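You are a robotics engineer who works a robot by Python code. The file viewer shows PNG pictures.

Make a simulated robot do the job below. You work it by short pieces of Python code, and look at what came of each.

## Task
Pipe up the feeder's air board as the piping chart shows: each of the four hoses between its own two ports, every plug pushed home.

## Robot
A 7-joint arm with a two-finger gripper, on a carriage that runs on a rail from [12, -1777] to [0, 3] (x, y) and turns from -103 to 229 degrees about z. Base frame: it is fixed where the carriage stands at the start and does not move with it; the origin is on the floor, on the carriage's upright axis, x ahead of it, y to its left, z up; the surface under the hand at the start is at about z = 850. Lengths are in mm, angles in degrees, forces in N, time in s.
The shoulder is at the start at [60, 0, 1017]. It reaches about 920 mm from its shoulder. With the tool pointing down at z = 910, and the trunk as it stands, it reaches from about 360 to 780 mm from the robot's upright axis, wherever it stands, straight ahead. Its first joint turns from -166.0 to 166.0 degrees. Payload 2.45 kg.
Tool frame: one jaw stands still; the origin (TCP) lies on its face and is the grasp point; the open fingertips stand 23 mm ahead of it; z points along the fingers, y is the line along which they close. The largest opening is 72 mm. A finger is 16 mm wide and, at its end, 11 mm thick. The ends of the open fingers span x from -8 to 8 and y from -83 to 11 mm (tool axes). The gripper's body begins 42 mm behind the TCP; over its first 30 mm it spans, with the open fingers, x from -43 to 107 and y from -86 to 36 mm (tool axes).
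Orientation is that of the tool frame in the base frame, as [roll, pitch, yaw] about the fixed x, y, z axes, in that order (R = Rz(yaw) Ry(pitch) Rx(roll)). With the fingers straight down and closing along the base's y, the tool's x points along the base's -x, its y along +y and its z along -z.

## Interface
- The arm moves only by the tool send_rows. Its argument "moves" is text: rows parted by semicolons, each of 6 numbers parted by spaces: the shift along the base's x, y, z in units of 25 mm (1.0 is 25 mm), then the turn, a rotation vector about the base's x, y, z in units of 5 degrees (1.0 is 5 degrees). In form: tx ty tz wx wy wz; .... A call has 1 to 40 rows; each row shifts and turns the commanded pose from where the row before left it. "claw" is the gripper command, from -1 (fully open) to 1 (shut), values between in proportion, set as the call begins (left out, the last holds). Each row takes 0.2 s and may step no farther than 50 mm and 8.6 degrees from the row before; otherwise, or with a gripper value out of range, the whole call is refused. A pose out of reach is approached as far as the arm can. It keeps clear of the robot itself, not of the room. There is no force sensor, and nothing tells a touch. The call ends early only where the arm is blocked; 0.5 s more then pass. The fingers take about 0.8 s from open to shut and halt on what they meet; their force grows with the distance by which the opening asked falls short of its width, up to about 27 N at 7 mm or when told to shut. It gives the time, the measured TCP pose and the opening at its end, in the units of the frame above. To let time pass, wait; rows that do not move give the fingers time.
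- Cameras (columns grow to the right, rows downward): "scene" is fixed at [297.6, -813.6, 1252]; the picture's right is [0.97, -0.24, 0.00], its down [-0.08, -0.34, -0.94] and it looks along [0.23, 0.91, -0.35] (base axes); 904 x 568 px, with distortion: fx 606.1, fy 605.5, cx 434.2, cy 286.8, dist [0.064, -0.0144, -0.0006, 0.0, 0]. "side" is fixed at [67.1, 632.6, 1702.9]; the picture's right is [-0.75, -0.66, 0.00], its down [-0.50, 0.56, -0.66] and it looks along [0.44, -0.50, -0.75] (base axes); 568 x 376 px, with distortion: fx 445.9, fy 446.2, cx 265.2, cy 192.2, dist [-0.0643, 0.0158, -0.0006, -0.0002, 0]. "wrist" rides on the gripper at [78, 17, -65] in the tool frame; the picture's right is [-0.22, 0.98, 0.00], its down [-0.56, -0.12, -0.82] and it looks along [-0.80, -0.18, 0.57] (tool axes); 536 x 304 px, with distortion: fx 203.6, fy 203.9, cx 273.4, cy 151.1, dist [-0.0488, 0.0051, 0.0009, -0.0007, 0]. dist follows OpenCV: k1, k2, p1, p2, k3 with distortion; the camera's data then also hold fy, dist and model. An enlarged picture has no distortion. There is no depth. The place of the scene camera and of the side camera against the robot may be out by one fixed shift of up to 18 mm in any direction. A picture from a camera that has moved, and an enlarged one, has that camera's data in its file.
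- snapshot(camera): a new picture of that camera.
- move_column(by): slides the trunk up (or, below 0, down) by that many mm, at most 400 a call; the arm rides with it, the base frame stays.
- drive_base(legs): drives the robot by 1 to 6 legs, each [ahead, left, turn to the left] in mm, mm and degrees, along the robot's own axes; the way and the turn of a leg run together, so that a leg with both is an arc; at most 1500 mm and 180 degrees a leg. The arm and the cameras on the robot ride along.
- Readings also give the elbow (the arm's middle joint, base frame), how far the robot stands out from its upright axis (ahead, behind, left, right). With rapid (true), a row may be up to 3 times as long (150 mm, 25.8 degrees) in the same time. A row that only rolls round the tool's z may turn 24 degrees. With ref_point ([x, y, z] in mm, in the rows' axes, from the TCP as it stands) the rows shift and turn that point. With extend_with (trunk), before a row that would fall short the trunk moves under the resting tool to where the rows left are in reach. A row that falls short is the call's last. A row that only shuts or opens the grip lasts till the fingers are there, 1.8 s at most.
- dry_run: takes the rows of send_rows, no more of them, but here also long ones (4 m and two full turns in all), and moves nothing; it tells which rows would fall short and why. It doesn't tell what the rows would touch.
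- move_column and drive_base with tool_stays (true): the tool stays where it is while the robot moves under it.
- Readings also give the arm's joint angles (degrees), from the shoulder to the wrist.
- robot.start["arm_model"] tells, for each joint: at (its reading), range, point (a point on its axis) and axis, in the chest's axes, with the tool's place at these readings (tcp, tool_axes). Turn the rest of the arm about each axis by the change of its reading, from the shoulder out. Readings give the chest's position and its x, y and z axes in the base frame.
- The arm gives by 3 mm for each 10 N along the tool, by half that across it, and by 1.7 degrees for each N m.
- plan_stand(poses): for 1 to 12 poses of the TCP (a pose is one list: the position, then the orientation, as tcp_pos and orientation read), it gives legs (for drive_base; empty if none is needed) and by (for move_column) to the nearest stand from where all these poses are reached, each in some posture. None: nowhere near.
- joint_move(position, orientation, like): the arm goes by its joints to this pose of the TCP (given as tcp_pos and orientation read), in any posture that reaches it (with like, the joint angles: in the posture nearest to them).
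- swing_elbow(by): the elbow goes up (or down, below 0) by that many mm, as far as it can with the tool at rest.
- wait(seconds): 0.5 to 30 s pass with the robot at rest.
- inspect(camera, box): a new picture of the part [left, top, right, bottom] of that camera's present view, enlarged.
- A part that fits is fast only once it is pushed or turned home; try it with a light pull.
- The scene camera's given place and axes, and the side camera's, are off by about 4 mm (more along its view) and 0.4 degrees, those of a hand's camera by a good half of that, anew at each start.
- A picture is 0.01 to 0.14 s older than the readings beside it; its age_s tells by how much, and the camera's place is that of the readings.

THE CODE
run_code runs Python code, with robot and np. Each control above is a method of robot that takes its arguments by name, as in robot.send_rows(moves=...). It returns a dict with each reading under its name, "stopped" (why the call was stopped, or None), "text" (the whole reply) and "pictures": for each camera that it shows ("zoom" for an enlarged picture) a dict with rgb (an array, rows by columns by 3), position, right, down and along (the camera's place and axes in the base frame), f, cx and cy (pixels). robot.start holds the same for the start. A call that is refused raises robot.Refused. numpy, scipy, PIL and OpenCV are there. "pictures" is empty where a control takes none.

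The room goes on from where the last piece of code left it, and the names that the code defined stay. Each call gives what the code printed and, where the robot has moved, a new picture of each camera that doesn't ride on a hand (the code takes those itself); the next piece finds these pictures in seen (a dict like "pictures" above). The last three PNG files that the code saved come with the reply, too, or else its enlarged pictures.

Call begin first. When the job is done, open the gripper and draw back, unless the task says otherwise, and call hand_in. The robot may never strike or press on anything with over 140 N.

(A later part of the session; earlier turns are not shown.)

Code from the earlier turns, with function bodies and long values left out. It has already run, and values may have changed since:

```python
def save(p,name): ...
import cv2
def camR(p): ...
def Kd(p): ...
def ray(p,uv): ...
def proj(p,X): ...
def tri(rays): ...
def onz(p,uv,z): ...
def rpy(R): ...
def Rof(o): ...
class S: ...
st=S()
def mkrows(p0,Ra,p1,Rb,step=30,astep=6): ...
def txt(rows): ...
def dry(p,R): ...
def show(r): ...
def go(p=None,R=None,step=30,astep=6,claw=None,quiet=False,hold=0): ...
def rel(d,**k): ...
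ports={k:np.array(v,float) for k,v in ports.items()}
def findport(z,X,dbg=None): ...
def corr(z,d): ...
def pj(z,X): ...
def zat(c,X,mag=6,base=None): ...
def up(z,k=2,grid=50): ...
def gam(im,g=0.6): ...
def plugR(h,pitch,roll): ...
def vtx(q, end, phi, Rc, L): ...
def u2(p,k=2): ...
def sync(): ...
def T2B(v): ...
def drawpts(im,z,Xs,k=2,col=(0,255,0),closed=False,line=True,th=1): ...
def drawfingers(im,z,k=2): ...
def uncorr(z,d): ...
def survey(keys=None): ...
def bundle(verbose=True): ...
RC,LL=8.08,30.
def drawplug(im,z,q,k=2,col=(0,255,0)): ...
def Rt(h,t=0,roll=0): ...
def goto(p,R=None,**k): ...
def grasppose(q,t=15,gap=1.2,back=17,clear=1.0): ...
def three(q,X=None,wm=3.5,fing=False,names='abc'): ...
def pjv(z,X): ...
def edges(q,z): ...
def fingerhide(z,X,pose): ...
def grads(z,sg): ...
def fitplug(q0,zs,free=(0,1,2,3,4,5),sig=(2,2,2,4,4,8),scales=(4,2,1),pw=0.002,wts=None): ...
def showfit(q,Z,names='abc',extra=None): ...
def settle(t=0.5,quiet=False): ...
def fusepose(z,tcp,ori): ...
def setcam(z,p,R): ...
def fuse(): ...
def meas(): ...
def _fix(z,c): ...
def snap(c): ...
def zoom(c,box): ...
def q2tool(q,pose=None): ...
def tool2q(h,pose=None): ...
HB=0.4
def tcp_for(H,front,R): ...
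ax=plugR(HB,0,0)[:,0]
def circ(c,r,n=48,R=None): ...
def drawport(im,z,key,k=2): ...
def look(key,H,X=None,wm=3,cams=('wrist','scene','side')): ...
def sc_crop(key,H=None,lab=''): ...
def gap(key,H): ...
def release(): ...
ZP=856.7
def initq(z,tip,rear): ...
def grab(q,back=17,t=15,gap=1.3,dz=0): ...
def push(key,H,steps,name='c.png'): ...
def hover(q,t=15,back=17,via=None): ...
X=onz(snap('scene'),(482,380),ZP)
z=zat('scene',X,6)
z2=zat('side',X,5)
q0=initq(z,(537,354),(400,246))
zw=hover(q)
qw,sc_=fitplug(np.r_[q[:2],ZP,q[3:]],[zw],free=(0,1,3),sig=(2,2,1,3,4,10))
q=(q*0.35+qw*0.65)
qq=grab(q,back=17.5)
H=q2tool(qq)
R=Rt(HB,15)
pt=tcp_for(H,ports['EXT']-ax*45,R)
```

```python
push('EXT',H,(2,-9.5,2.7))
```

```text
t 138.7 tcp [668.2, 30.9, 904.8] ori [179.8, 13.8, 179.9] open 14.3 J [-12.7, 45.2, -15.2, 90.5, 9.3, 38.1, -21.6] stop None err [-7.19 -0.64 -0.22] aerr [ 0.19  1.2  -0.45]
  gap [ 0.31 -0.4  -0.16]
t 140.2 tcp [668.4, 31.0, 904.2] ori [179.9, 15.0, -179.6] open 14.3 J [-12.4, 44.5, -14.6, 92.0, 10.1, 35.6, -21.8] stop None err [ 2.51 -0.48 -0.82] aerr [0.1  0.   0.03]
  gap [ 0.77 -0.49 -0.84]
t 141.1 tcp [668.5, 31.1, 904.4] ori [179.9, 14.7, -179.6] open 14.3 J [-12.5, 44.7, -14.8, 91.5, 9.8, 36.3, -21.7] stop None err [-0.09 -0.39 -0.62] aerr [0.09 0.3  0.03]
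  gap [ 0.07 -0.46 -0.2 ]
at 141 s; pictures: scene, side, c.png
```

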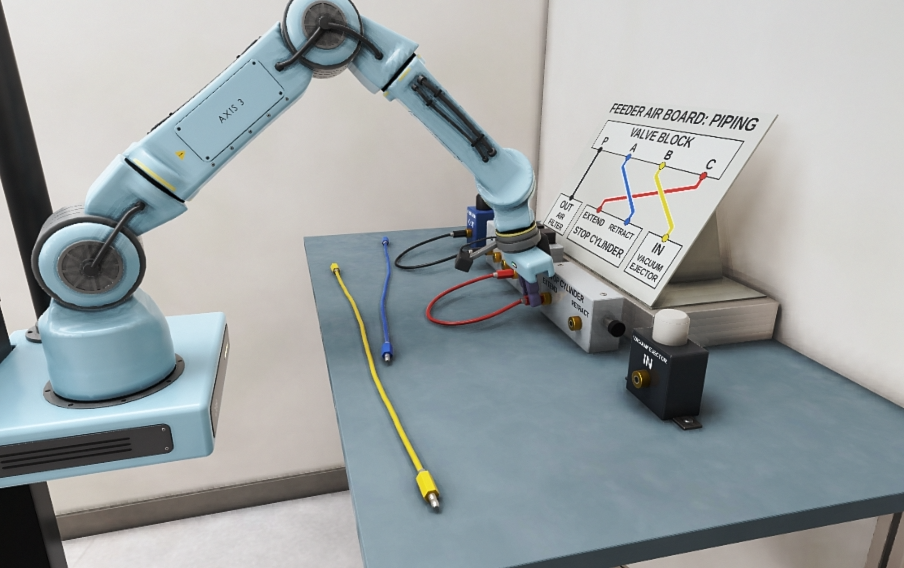

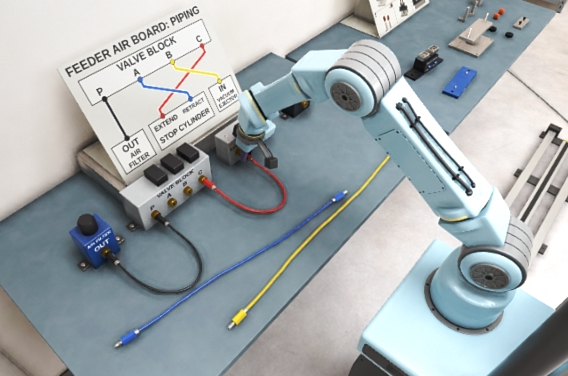

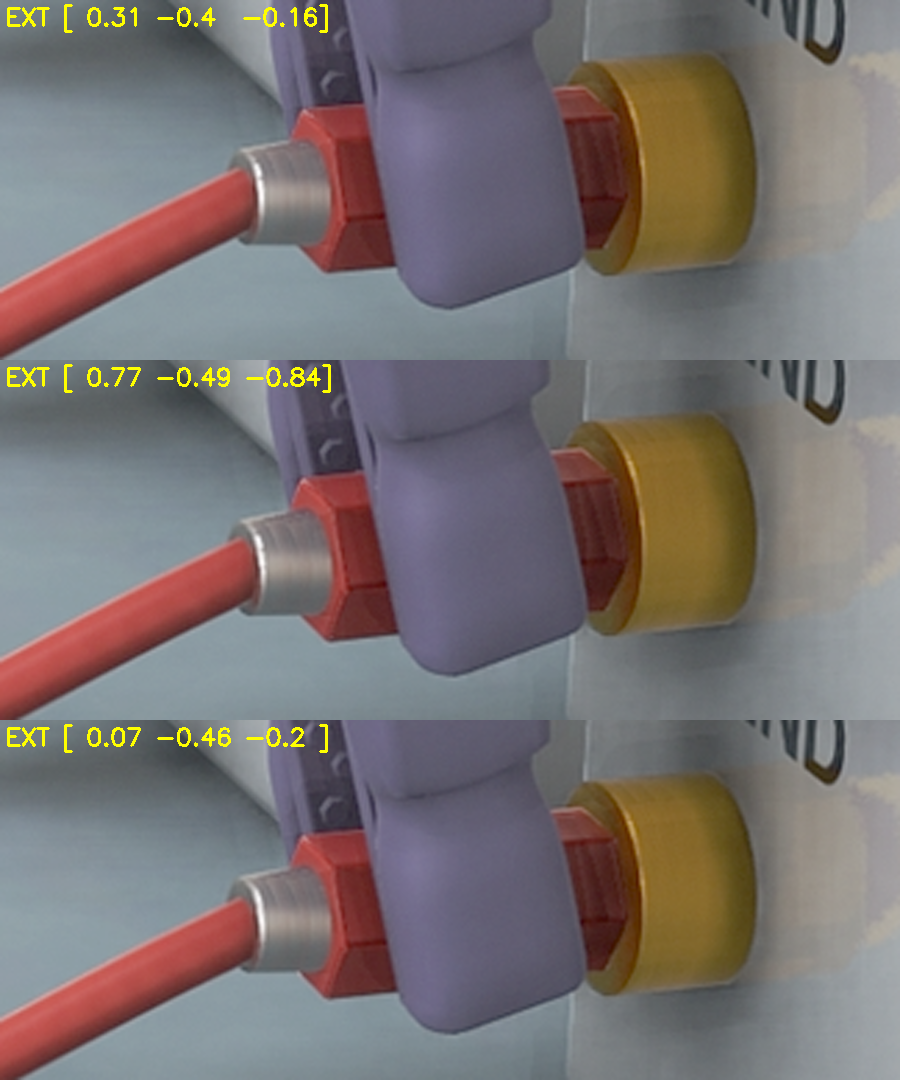

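```python
release()
go([590,-200,1010],Rt(0,15),claw=0)
save(sc_crop('EXT',lab='released'),'c.png')
def topview(cam,zz=853,x0=300,x1=800,y0=-450,y1=620,k=1.0,z=None):
    z=z or snap(cam)
    ys=np.arange(y1,y0,-1/k); xs=np.arange(x1,x0,-1/k); Y,X=np.meshgrid(ys,xs)
    uv=proj(z,np.c_[X.ravel(),Y.ravel(),np.full(X.size,zz)]).reshape(*X.shape,2).astype(np.float32)
    im=cv2.remap(z['rgb'],uv[...,0],uv[...,1],cv2.INTER_CUBIC)
    for y in range(int(np.ceil(y0/100)*100),y1,100): cv2.line(im,(int((y1-y)*k),0),(int((y1-y)*k),im.shape[0]),(255,255,255),1); cv2.putText(im,str(y),(int((y1-y)*k)+2,im.shape[0]-5),0,0.45,(255,0,255),1)
    for x in range(int(np.ceil(x0/100)*100),x1,100): cv2.line(im,(0,int((x1-x)*k)),(im.shape[1],int((x1-x)*k)),(255,255,255),1); cv2.putText(im,str(x),(2,int((x1-x)*k)-3),0,0.45,(255,0,255),1)
    return im
save(np.vstack([topview('side'),topview('scene')]),'a.png')
X=np.array([422,-49,ZP]); z=zat('scene',X,6); z2=zat('side',X,5); save(gam(z2['rgb']),'b.png')
```

```text
t 144.8 tcp [637.4, 34.7, 958.6] ori [179.8, 15.1, -179.5] open 26.3 J [-15.9, 36.6, -18.0, 97.2, 8.5, 39.2, -22.1] stop None err [ 0.3  -0.25 -0.57] aerr [ 0.19 -0.1   0.15]
t 147.0 tcp [590.3, -201.0, 1009.7] ori [179.8, 14.9, 180.0] open 35.5 J [13.8, 31.3, -12.7, 95.8, 6.9, 48.1, -49.9] stop None err [ 0.3 -1.  -0.3] aerr [0.19 0.1  0.05]
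at 147 s; pictures: scene, side, c.png, a.png, b.png
```

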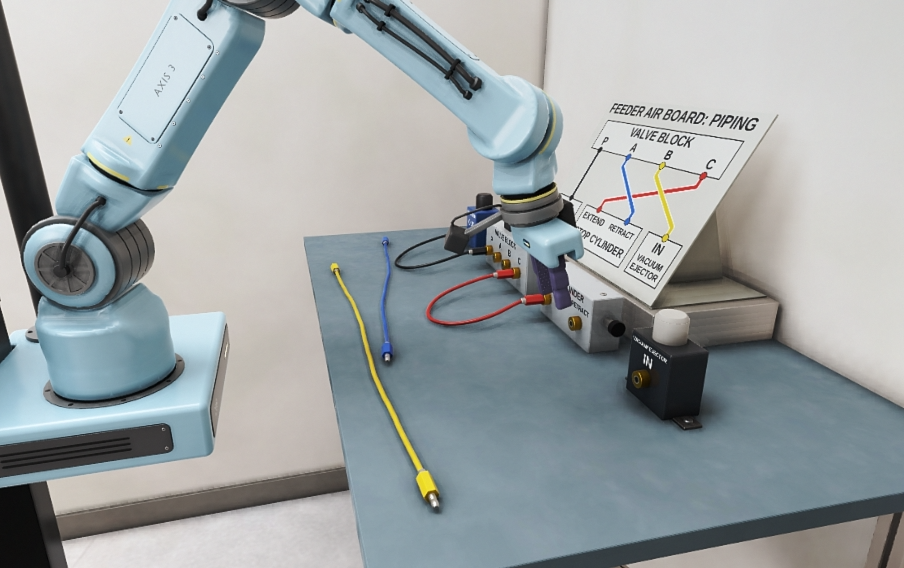

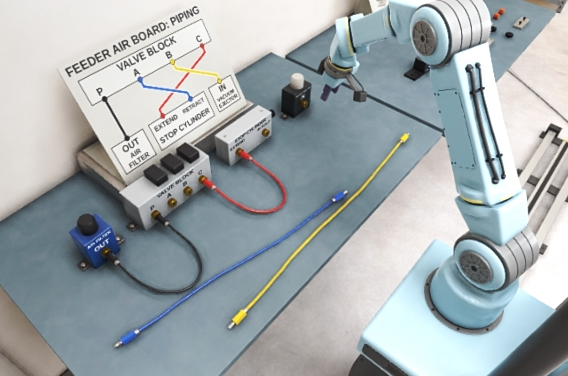

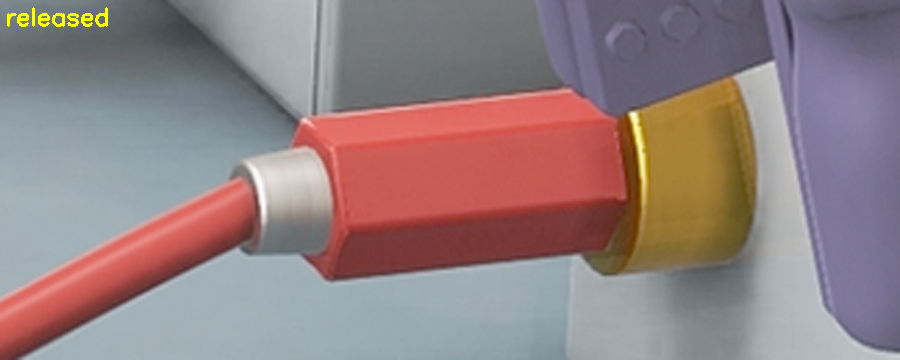

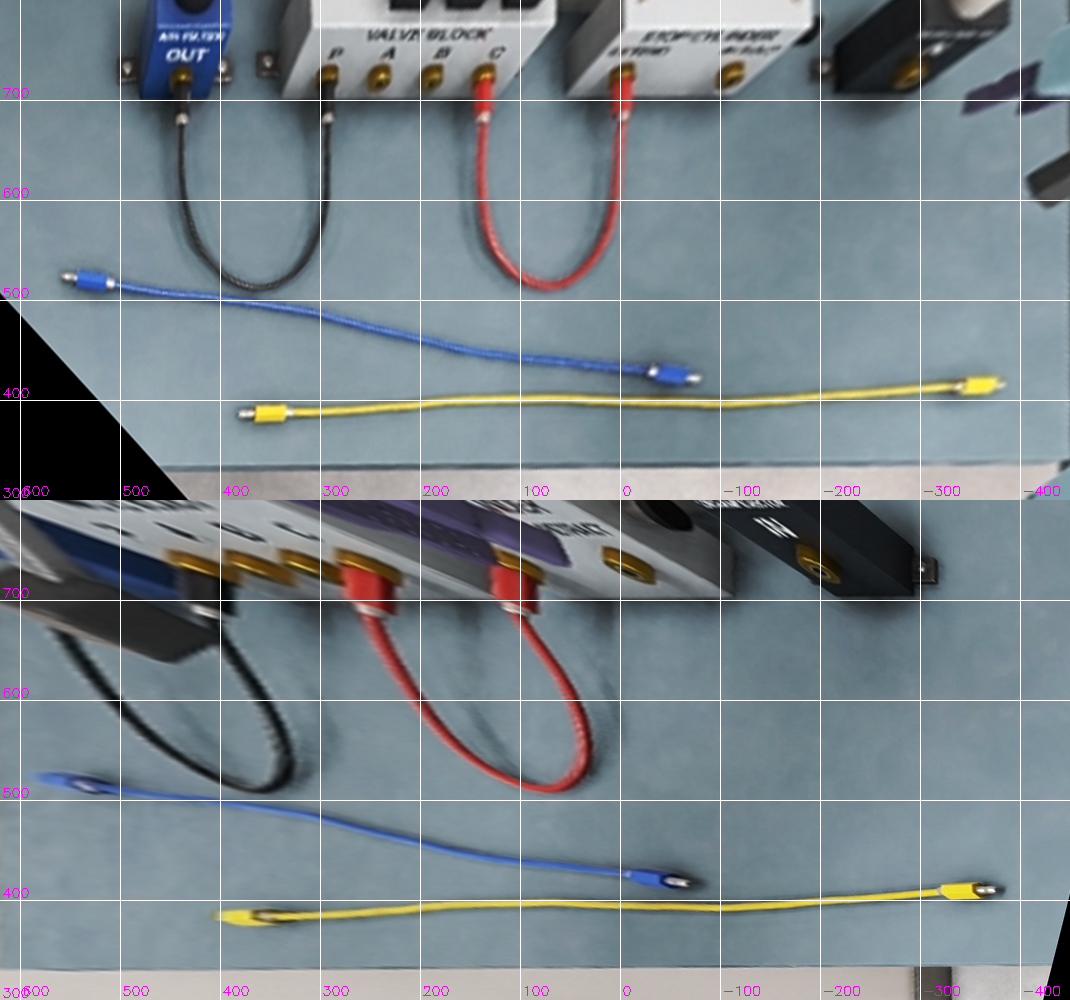

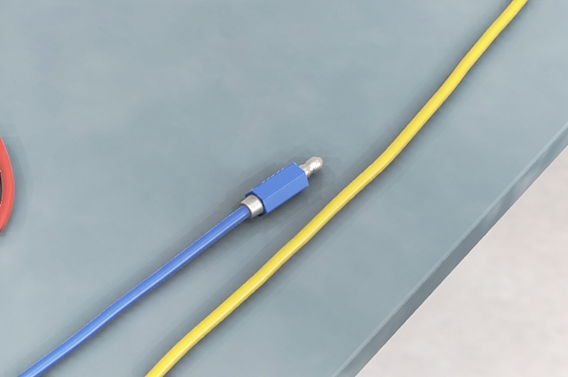

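```python
q0=initq(z2,(320,160),(246,211)); print(q0)
q,sc_=fitplug(q0,[z,z2],free=(0,1,2,3,5),sig=(3,3,1,4,4,15)); print(q,sc_)
def rev(q): 
    a=plugR(q[3],0,0)[:,0]; return np.r_[q[:3]-a*LL,(q[3]+360)%360-180,0,0]
qr=rev(q); print(qr)
pg,Rg=grasppose(np.r_[qr[:2],ZP,qr[3:]],t=5,back=15); print(dry(pg,Rg))
zw=hover(qr,t=5,back=15,via=([500,-100,1000],Rt(40,8)))
qw,sc_=fitplug(np.r_[q[:2],ZP,q[3:]],[zw],free=(0,1,3),sig=(2,2,1,3,4,10)); print(qw,sc_)
showfit(qw,{'wrist':zw,'scene':z})
```

```text
len 52.999835290038135
[420.63 -59.93 856.7  -98.6    0.     0.  ]
[421.11 -59.85 856.48 -98.71   0.     0.09] 0.21762833706888882
[425.65 -30.19 856.48  81.29   0.     0.  ]
every row is in reach
[413.97 -45.12 874.11]
t 151.7 tcp [409.9, -45.1, 900.2] ori [179.7, 5.0, -98.8] open 35.5 J [16.2, 24.6, 7.6, 134.7, -1.3, 24.7, -101.4] stop None err [ 0.87 -0.74 -1.91] aerr [ 0.05  0.3  -0.07]
[421.11 -60.61 856.7  -99.11   0.     0.09] 0.2495515108539625
at 152 s; pictures: scene, side, a.png, b.png
```

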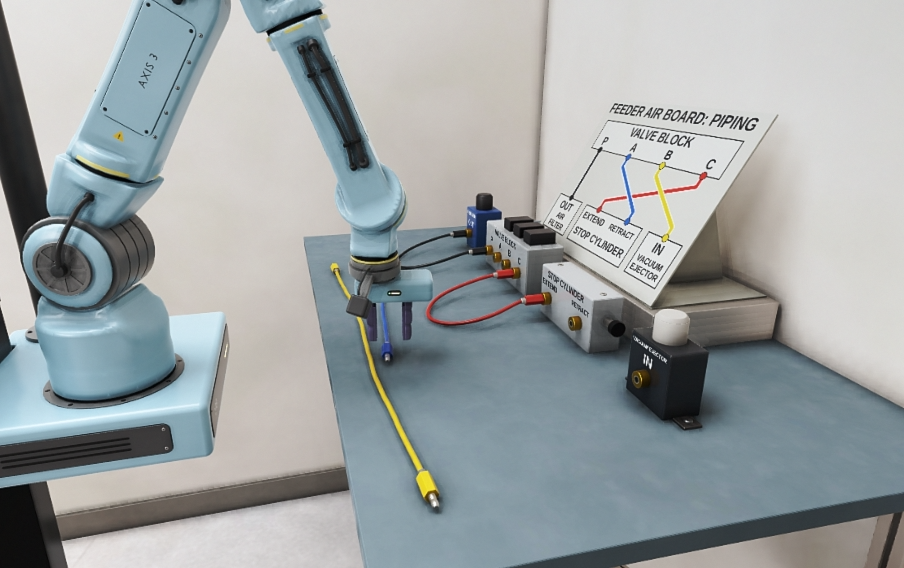

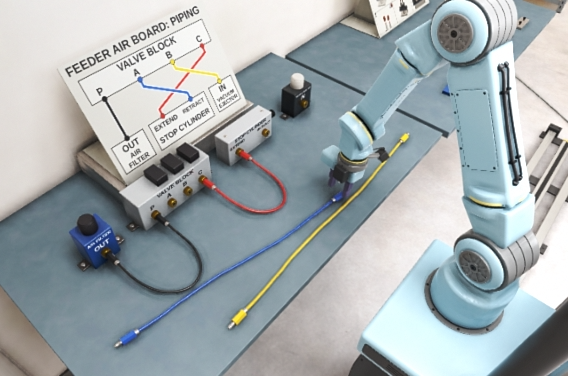

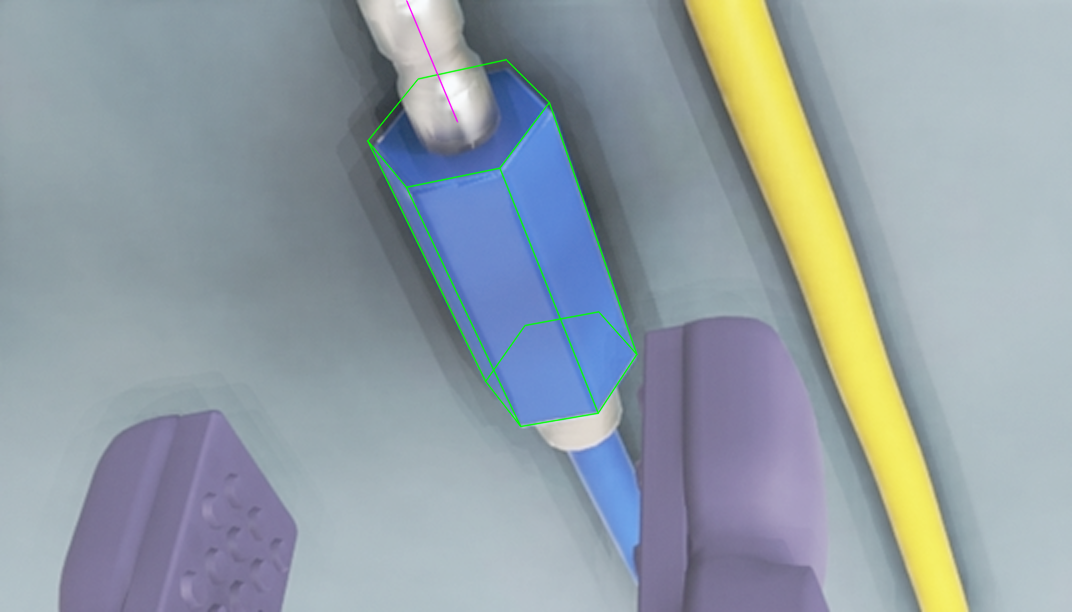

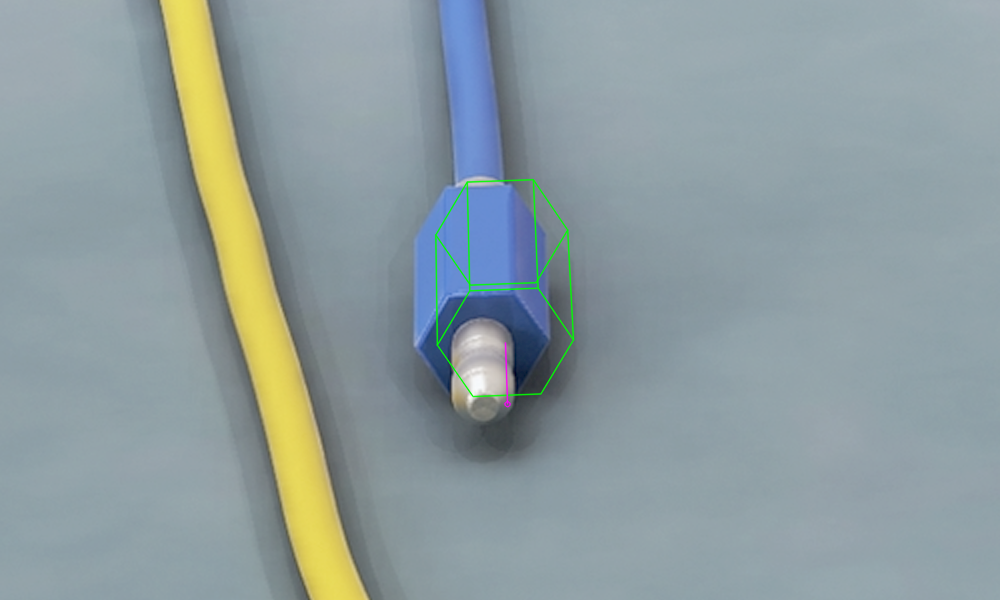

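```python
qr=rev(qw)
qq=grab(qr,back=15,t=5,gap=1.0)
assert 13<st.last['opening']<16
rel([3,-10,15],step=8,quiet=True)
go([440,-170,892],Rt(92,5),step=15,astep=4,quiet=True)
go([462,-315,892],Rt(95,5),step=15,astep=4,quiet=True)
go([462,-320,875],step=5,hold=1)
go(claw=0.1,hold=3,quiet=True)
rel(st.R[:,1]*3,quiet=True)
rel([0,0,30],step=10,quiet=True); rel([10,0,80],step=25)
save(np.vstack([topview('side'),topview('scene')]),'a.png')
```

```text
t 154.1 tcp [414.1, -45.5, 873.5] ori [-180.0, 5.0, -99.2] open 35.4 J [16.0, 28.9, 7.5, 134.7, -0.3, 19.3, -99.7] stop None err [-0.18  0.36 -0.51] aerr [-0.   -0.   -0.09]
t 156.7 tcp [414.4, -45.5, 873.5] ori [-180.0, 4.5, -99.0] open 14.5 J [15.5, 28.9, 7.0, 134.8, -0.5, 19.1, -99.3] stop None err [ 0.12  0.36 -0.51] aerr [-0.49  0.08  0.11]
t 163.2 tcp [463.6, -320.9, 874.4] ori [179.8, 4.9, -84.7] open 14.5 J [45.6, 42.6, 8.6, 101.0, -16.0, 47.0, -143.6] stop None err [ 1.6 -0.9 -0.6] aerr [-0.12  0.19  0.32]
t 167.5 tcp [471.5, -320.2, 982.3] ori [179.9, 4.9, -84.8] open 32.3 J [46.1, 33.4, 10.2, 95.4, -20.1, 64.5, -148.6] stop None err [ 2.49  0.06 -2.7 ] aerr [-0.11  0.09  0.21]
at 167 s; pictures: scene, side, a.png
```

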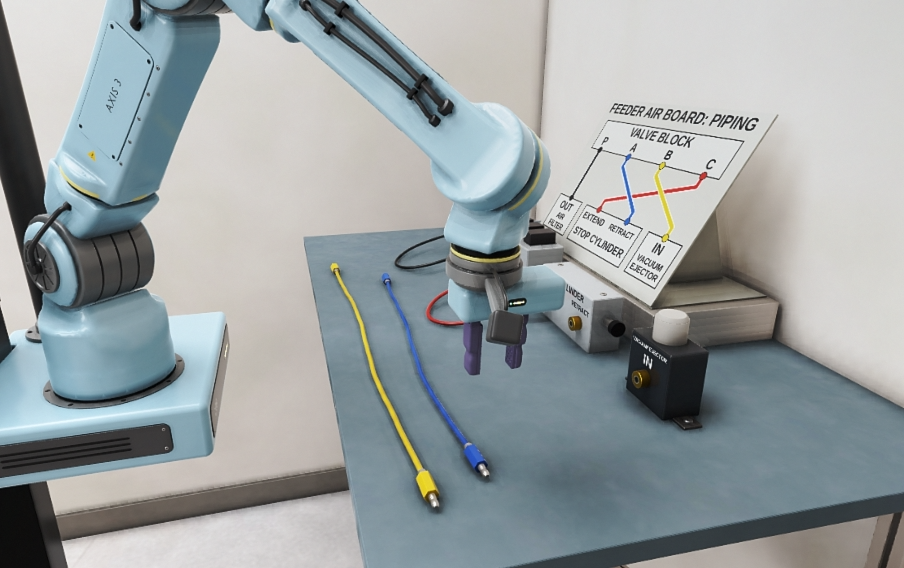

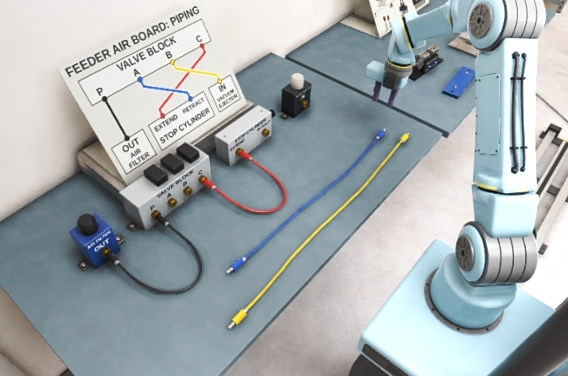

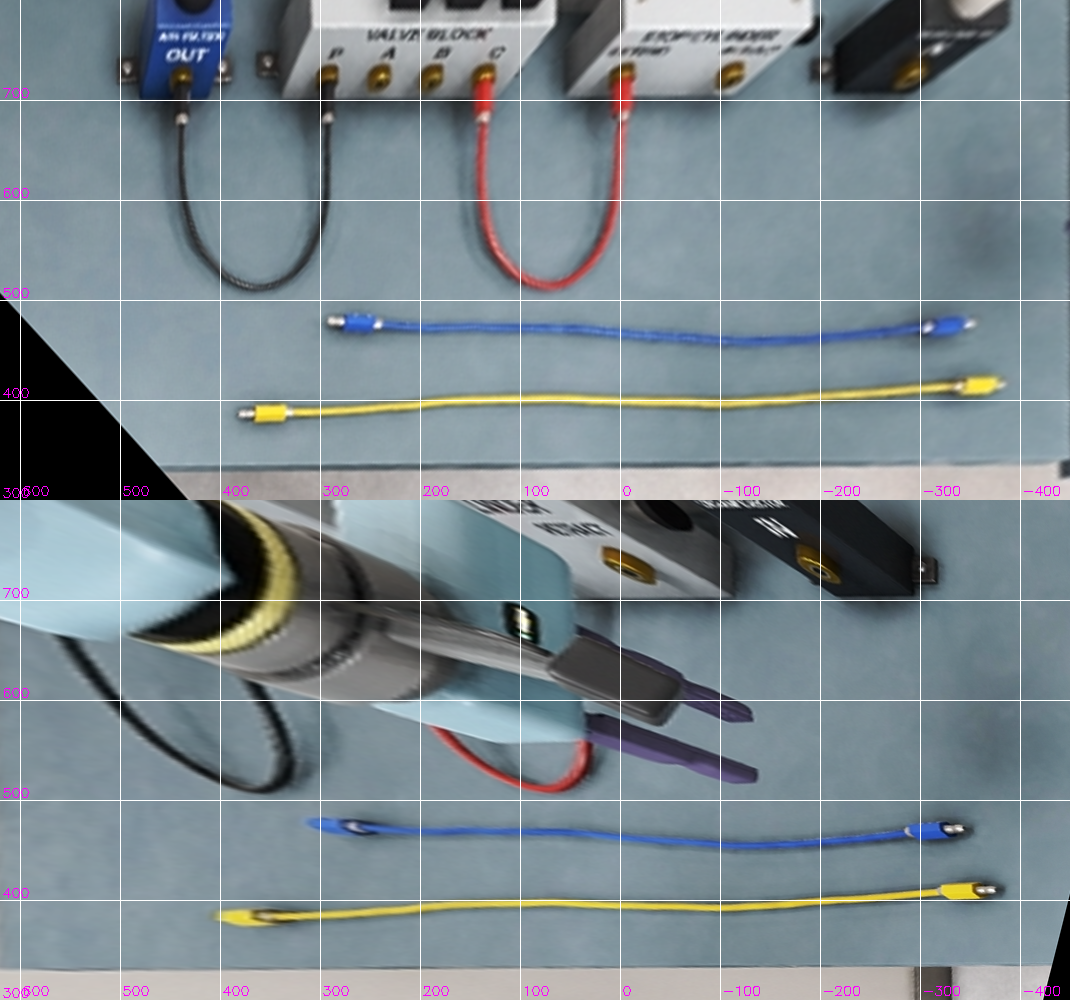

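```python
X=np.array([475,263,ZP]); z=zat('scene',X,6); z2=zat('side',X,5)
q0=np.array([475.5,277,ZP,87,0,0])
best=max([fitplug(q0+[0,dy,0,0,0,0],[z2],free=(0,1,3),sig=(4,4,1,4,4,15)) for dy in (-3,0,3)],key=lambda r:r[1]); q=best[0]; print(best)
zw=hover(q,via=([500,0,1000],Rt(88,12)))
qw,sc_=fitplug(np.r_[q[:2],ZP,q[3:]],[zw],free=(0,1,3),sig=(2,2,1,3,4,10)); print(qw,sc_)
showfit(qw,{'wrist':zw,'scene':z,'side':z2})
```

```text
(array([475.18, 279.34, 856.7 ,  86.79,   0.  ,   0.  ]), np.float64(0.30761084483263024))
[464.69 258.05 874.79]
t 173.8 tcp [460.8, 258.1, 901.3] ori [-180.0, 14.8, -93.2] open 32.3 J [-13.9, 34.2, 18.6, 116.5, -1.3, 26.4, -69.5] stop None err [ 1.1  -0.23 -1.49] aerr [-0.2   0.01  0.01]
[475.15 279.21 856.7   86.7    0.     0.  ] 0.2420821628987411
at 174 s; pictures: scene, side, a.png, b.png, c.png
```

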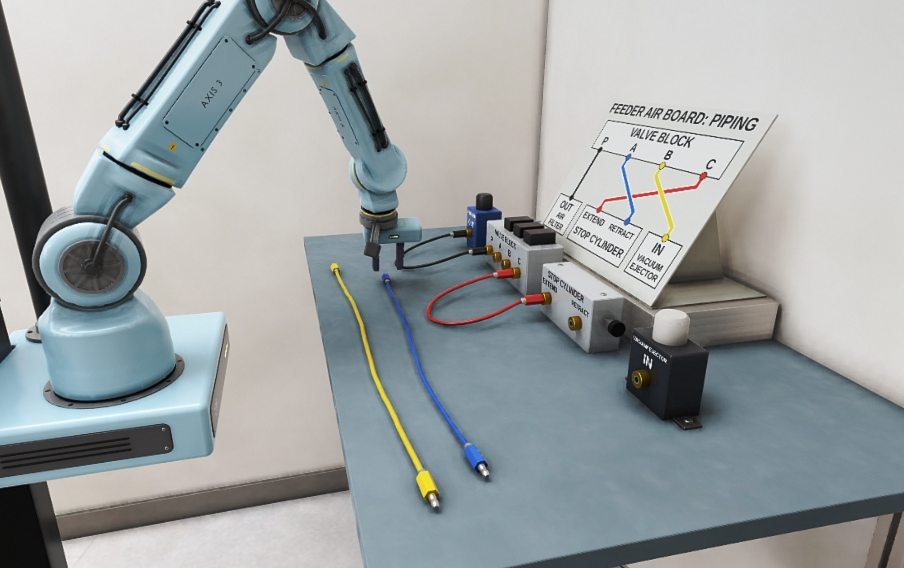

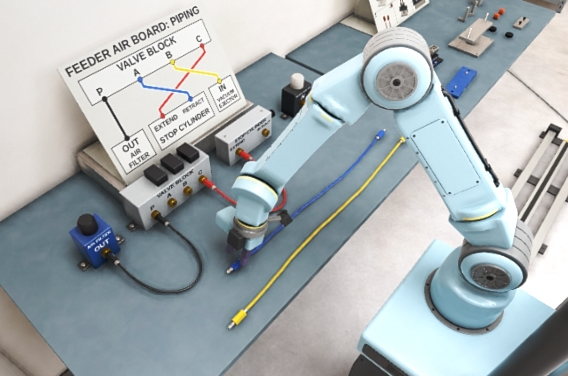

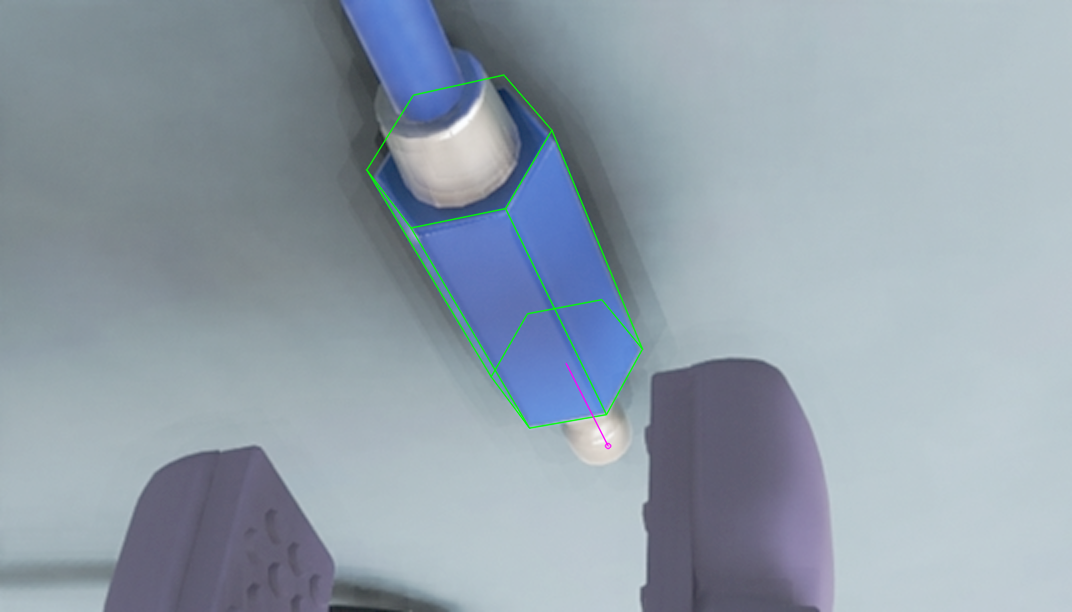

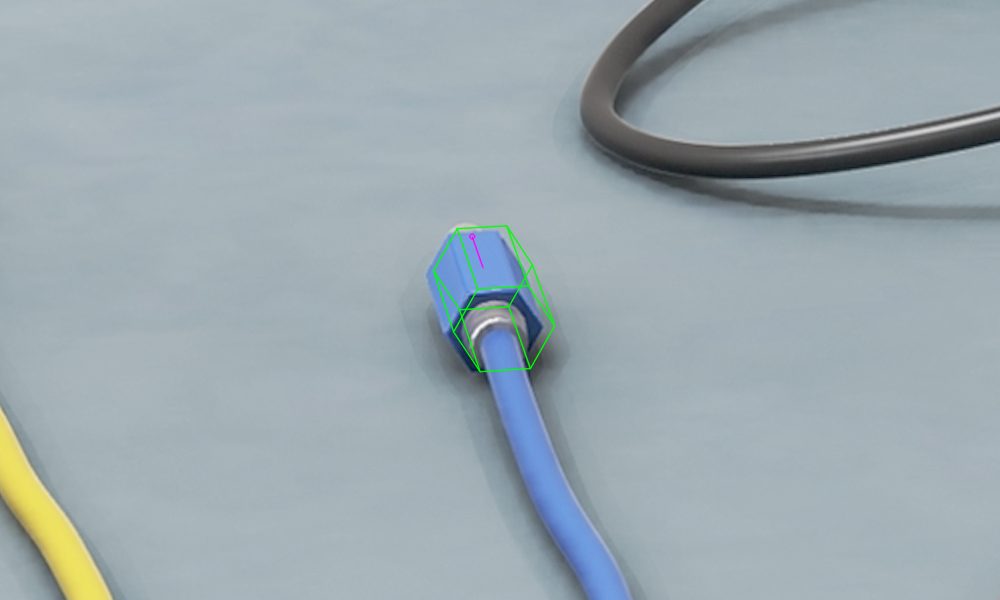

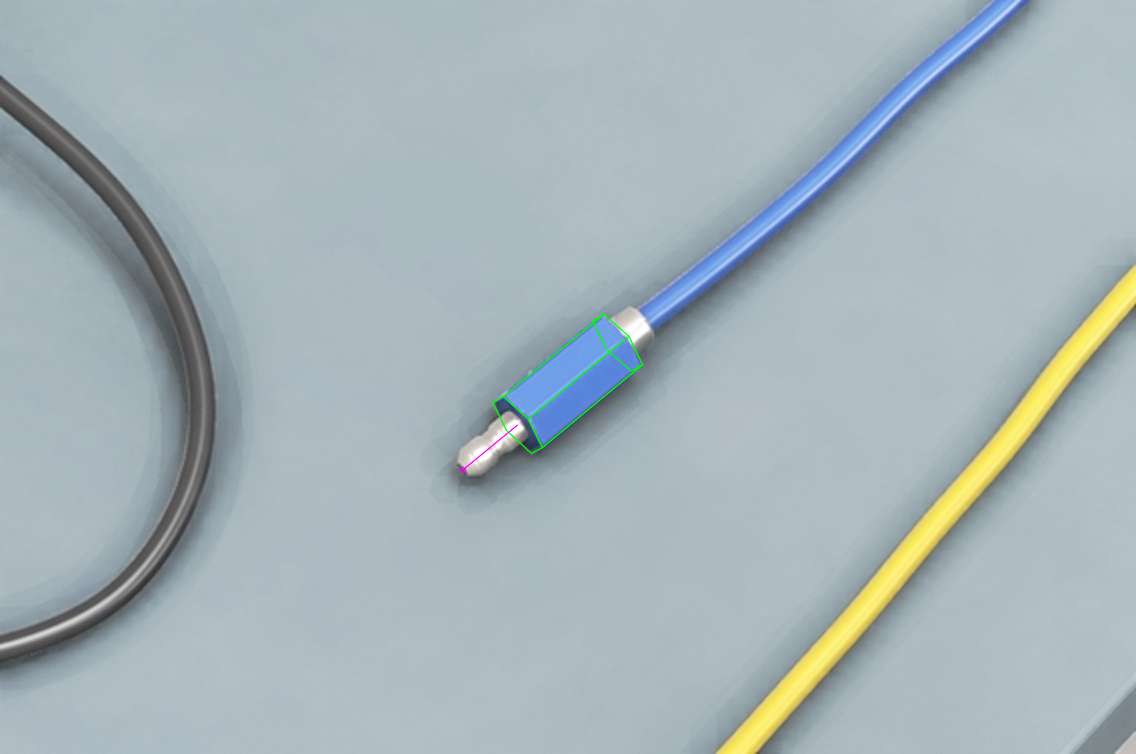

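```python
st.p=st.p+np.array([1.0,-0.3,-1.1])
qq=grab(qw,back=16.5); H=q2tool(qq); print(H[0])
assert 13<st.last['opening']<16
rel([0,0,45],step=12,quiet=True)
go([535,266,922],Rt(40,15),step=12,astep=5,quiet=True)
R=Rt(HB,15); pt=tcp_for(H,ports['A']-ax*45,R)
go(pt+[0,0,5],R,step=14,astep=5,quiet=True)
go(pt+ax*10,R,step=8,quiet=True)
go(pt+ax*23,R,step=8,hold=2)
Z=look('A',H,cams=('wrist','scene'))
```

```text
t 176.1 tcp [464.2, 259.2, 874.9] ori [179.9, 14.8, -93.2] open 32.3 J [-14.2, 37.7, 18.1, 116.4, -1.1, 22.6, -68.8] stop None err [-0.36  0.73  0.21] aerr [-0.19  0.11  0.13]
t 178.3 tcp [464.5, 259.7, 874.9] ori [179.9, 14.8, -93.2] open 14.4 J [-14.2, 37.8, 18.1, 116.3, -1.1, 22.7, -68.7] stop None err [-0.06  1.23  0.21] aerr [-0.19  0.11  0.13]
[-15.29  -7.6   23.07]
t 185.9 tcp [645.3, 264.5, 904.7] ori [-180.0, 14.9, -179.5] open 14.4 J [-40.9, 50.6, -25.7, 82.0, 10.0, 44.5, -1.4] stop None err [-0.26  0.54 -0.02] aerr [-0.   0.1  0.1]
front face rel. port [-22.28   0.78  -0.32] angles [0.32 0.07 0.02]
at 186 s; pictures: scene, side, a.png, b.png
```

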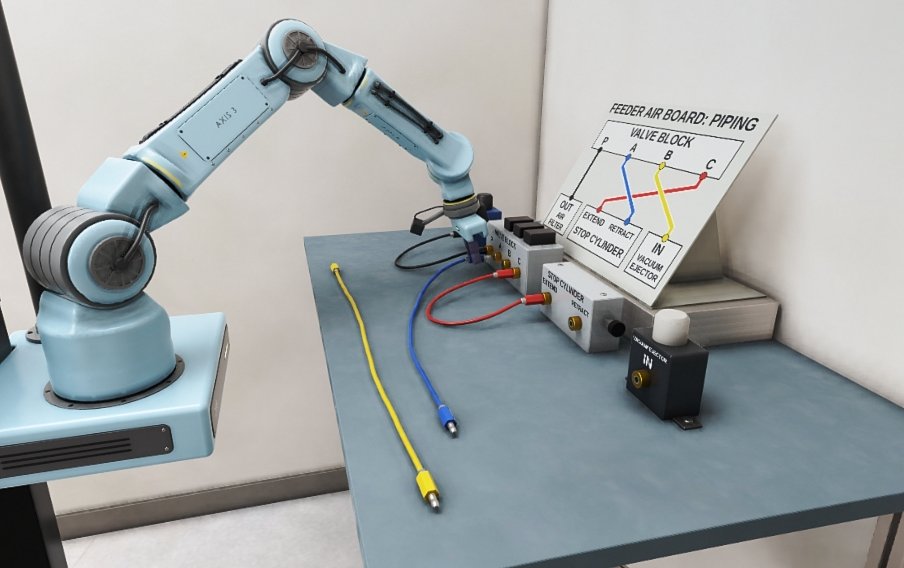

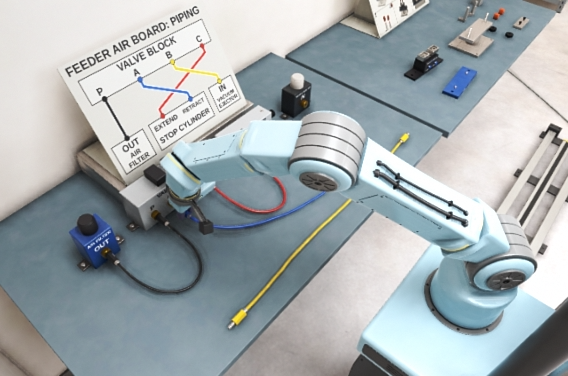

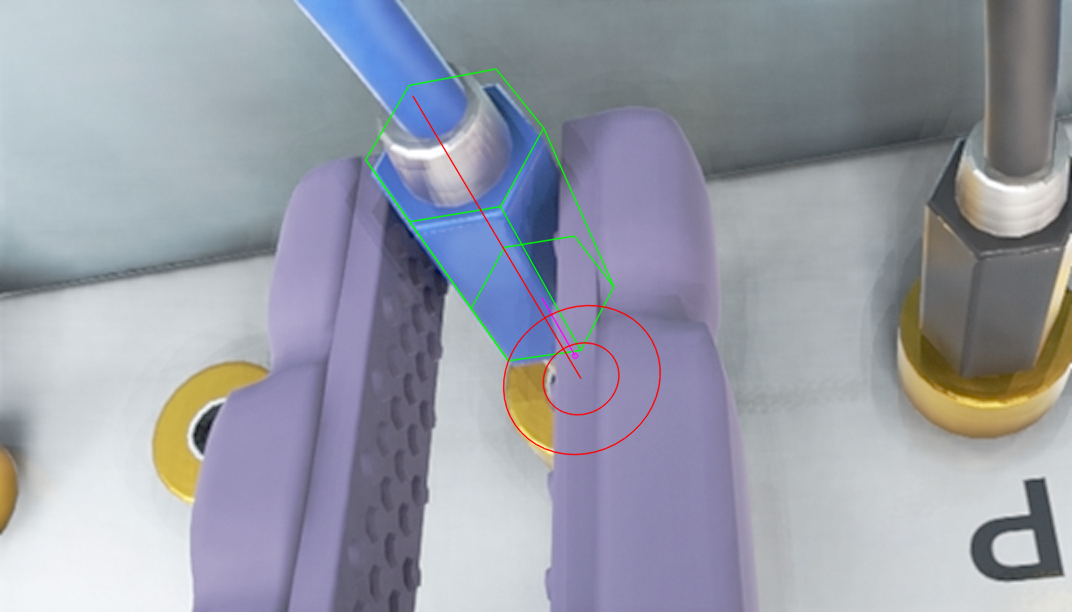

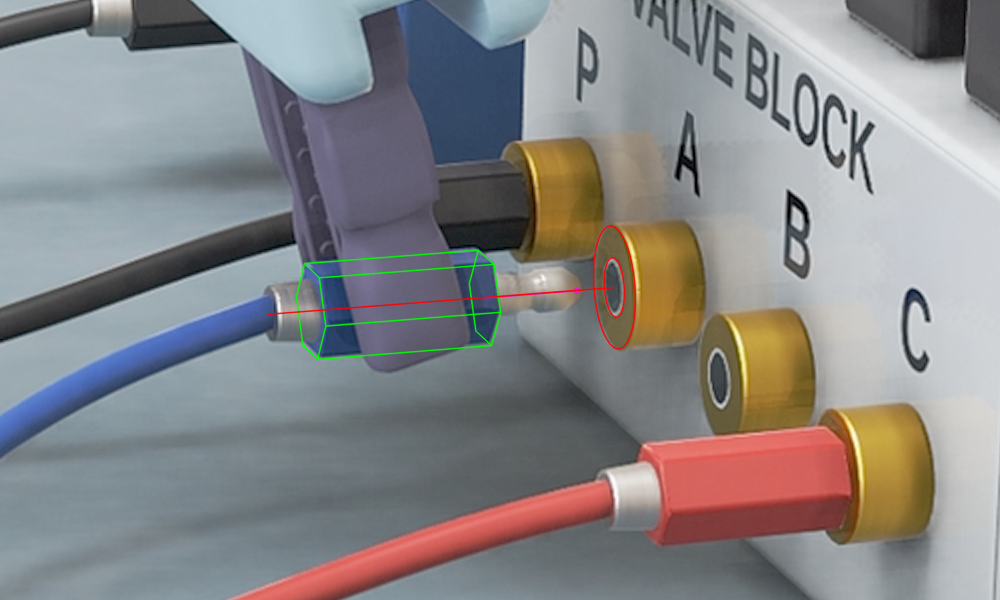

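```python
rel(ax*2.5+[0,-0.7,-0.3],quiet=True)
push('A',H,(11,9,4))
```

```text
t 188.3 tcp [657.5, 264.2, 904.2] ori [179.9, 14.7, -179.7] open 14.4 J [-39.9, 52.0, -25.6, 79.0, 9.3, 46.6, -1.9] stop None err [-1.56  0.85 -0.22] aerr [ 0.09  0.3  -0.07]
  gap [-10.91  -0.12  -0.67]
t 189.8 tcp [662.3, 263.5, 903.7] ori [180.0, 14.2, -179.8] open 14.4 J [-39.1, 52.9, -25.4, 76.8, 8.8, 48.4, -2.3] stop None err [-5.76  0.08 -0.72] aerr [-0.   0.8 -0.2]
  gap [-4.63 -0.35 -0.33]
t 190.7 tcp [666.2, 263.8, 903.9] ori [180.0, 14.2, -179.8] open 14.4 J [-38.8, 53.3, -25.4, 75.8, 8.6, 49.0, -2.4] stop None err [-5.86  0.36 -0.52] aerr [-0.   0.8 -0.2]
  gap [-0.63 -0.31 -1.58]
at 191 s; pictures: scene, side, c.png
```

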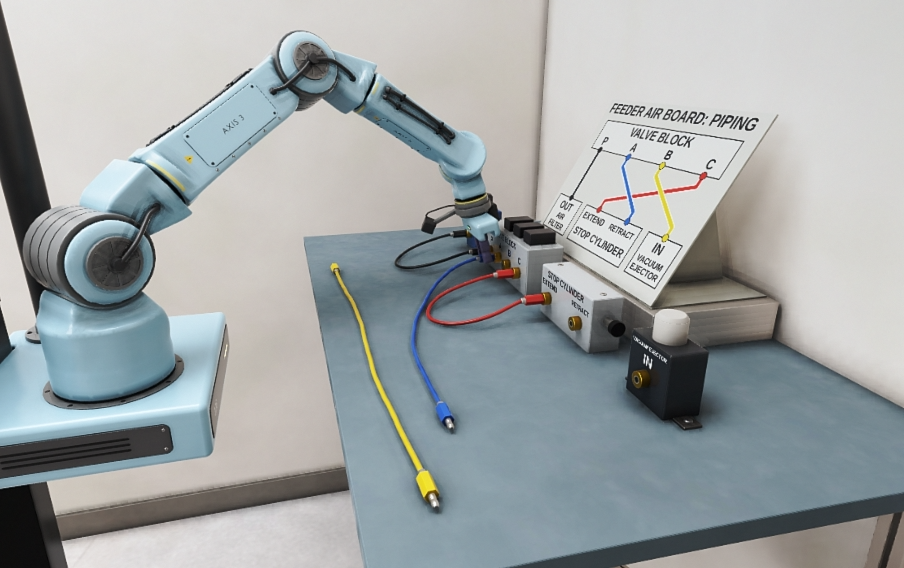

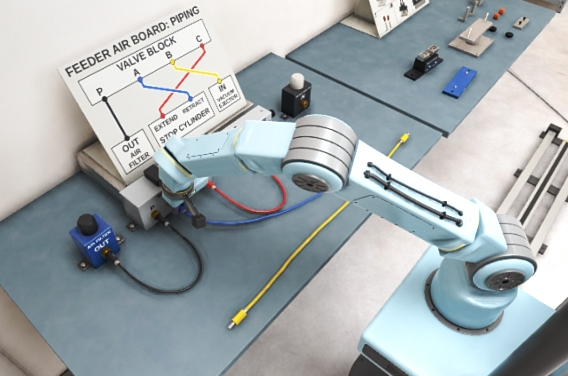

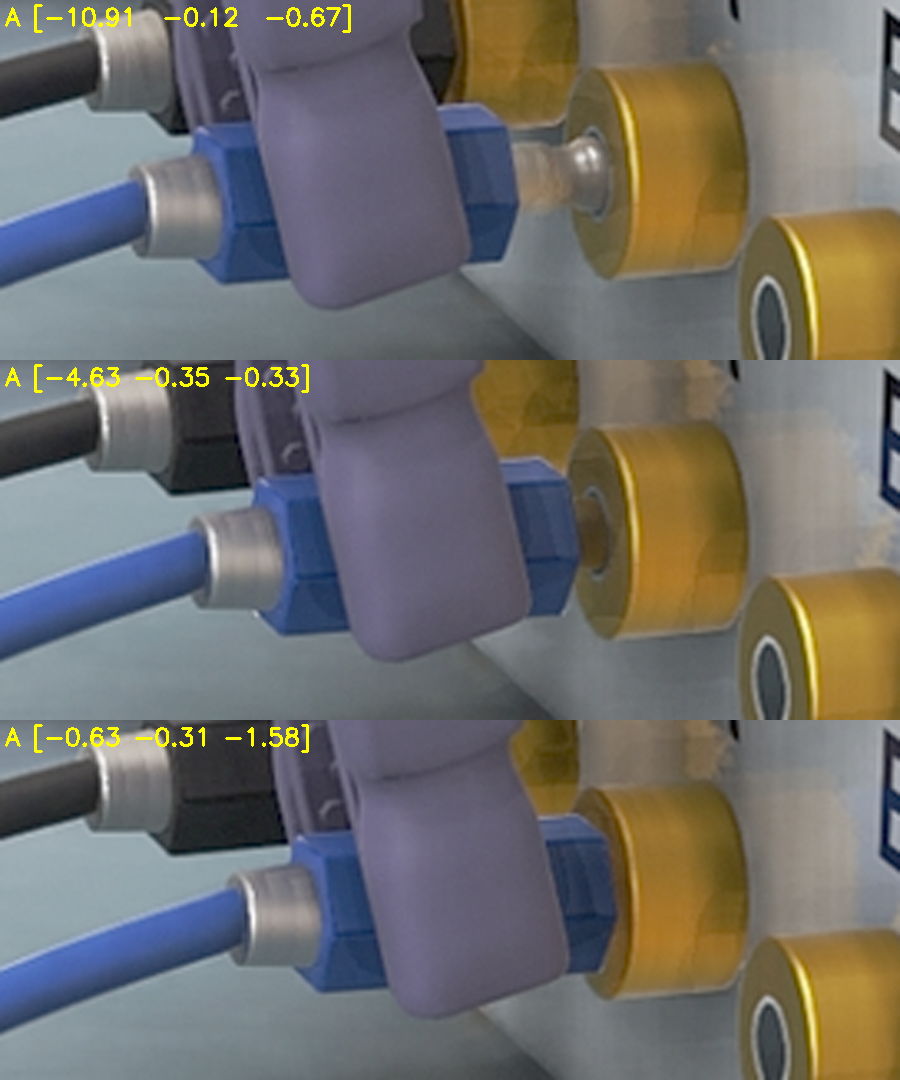

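```python
push('A',H,(1.5,1.2,-10.2))
```

```text
t 191.4 tcp [667.3, 264.3, 904.2] ori [-179.9, 14.2, -179.8] open 14.4 J [-38.8, 53.5, -25.4, 75.5, 8.5, 49.4, -2.4] stop None err [-6.26  0.85 -0.22] aerr [-0.1   0.8  -0.23]
  gap [-0.07 -0.23 -0.56]
t 192.1 tcp [667.3, 264.4, 904.2] ori [-179.9, 14.1, -179.8] open 14.4 J [-38.7, 53.6, -25.4, 75.3, 8.4, 49.6, -2.4] stop None err [-7.46  0.94 -0.22] aerr [-0.1   0.9  -0.23]
  gap [-0.04 -0.19 -0.62]
t 193.8 tcp [667.8, 263.5, 903.0] ori [179.9, 15.2, -179.2] open 14.4 J [-39.0, 52.7, -25.2, 77.1, 9.0, 47.0, -2.3] stop None err [ 3.24  0.11 -1.42] aerr [ 0.1  -0.2   0.43]
  gap [ 0.37 -0.02 -0.99]
at 194 s; pictures: scene, side, c.png
```

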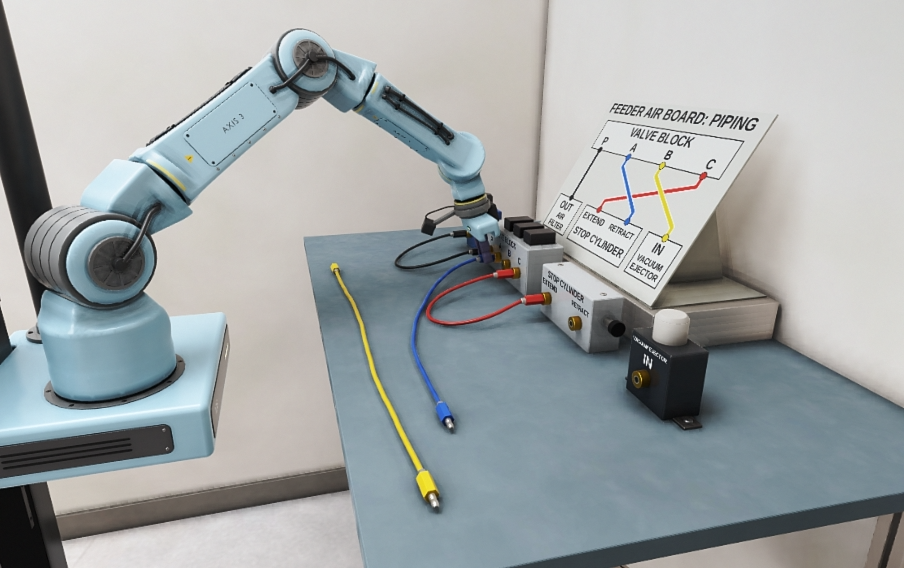

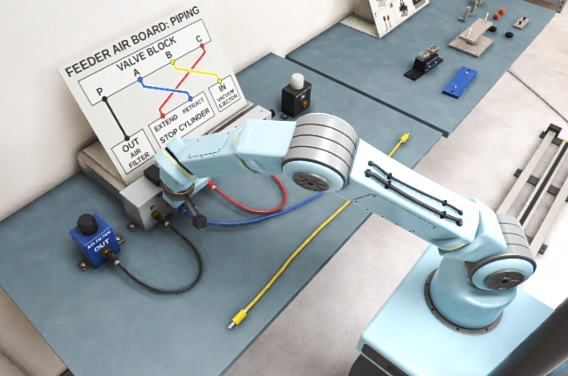

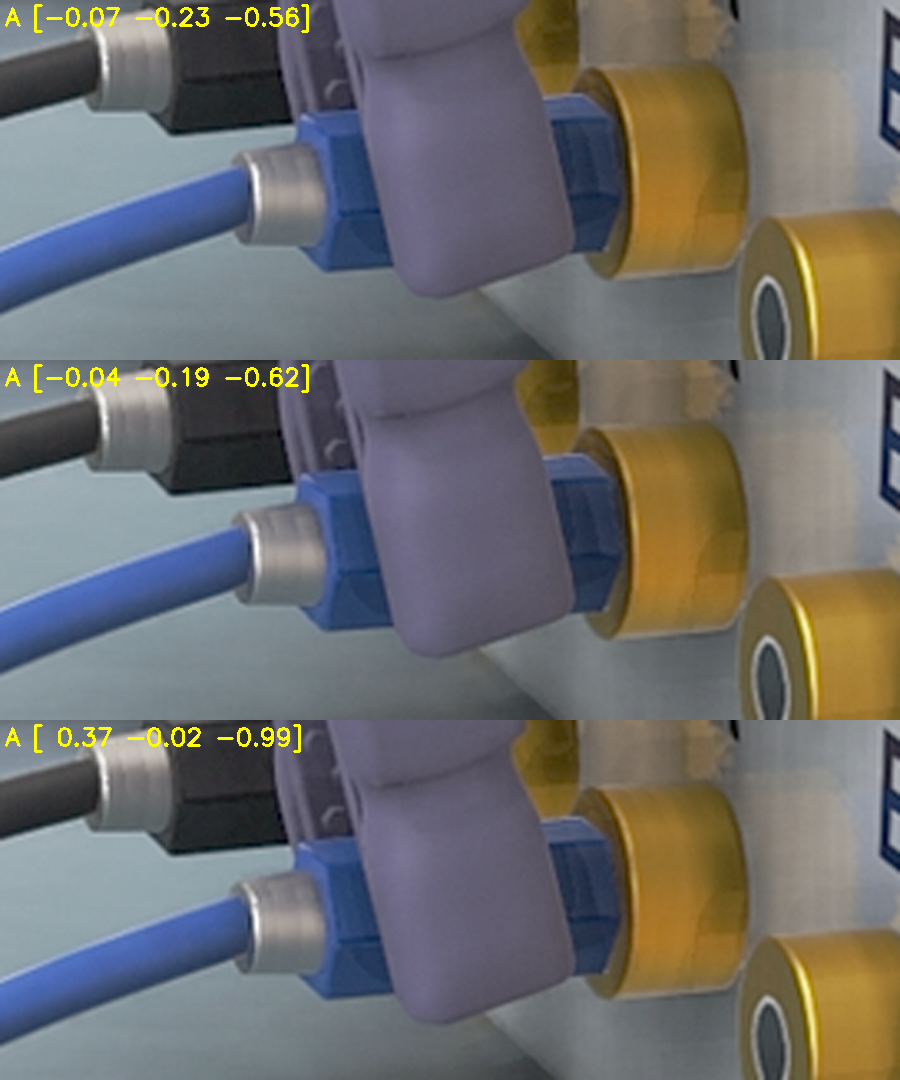

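```python
rel(ax*3.2,step=2,quiet=True)
release()
go([590,300,990],Rt(0,15),claw=0.1)
save(sc_crop('A',lab='released'),'c.png')
X=onz(snap('scene'),(444,413),ZP); print(X)
z=zat('scene',X,6); save(gam(z['rgb']),'a.png')
z2=zat('side',X,5); save(gam(z2['rgb']),'b.png')
```

```text
t 198.0 tcp [635.8, 268.6, 956.4] ori [-180.0, 14.9, -179.5] open 26.3 J [-42.7, 45.5, -27.2, 82.3, 6.0, 49.9, -1.1] stop None err [-0.47  1.73 -2.17] aerr [-0.   0.1  0.1]
t 198.9 tcp [588.7, 298.8, 989.1] ori [-180.0, 15.0, -179.9] open 32.4 J [-50.3, 40.6, -29.9, 86.7, 3.4, 51.6, 4.4] stop None err [-1.3 -1.2 -0.9] aerr [-0.   0.   0.1]
[ 458.39 -225.86  856.7 ]
at 199 s; pictures: scene, side, c.png, a.png, b.png
```

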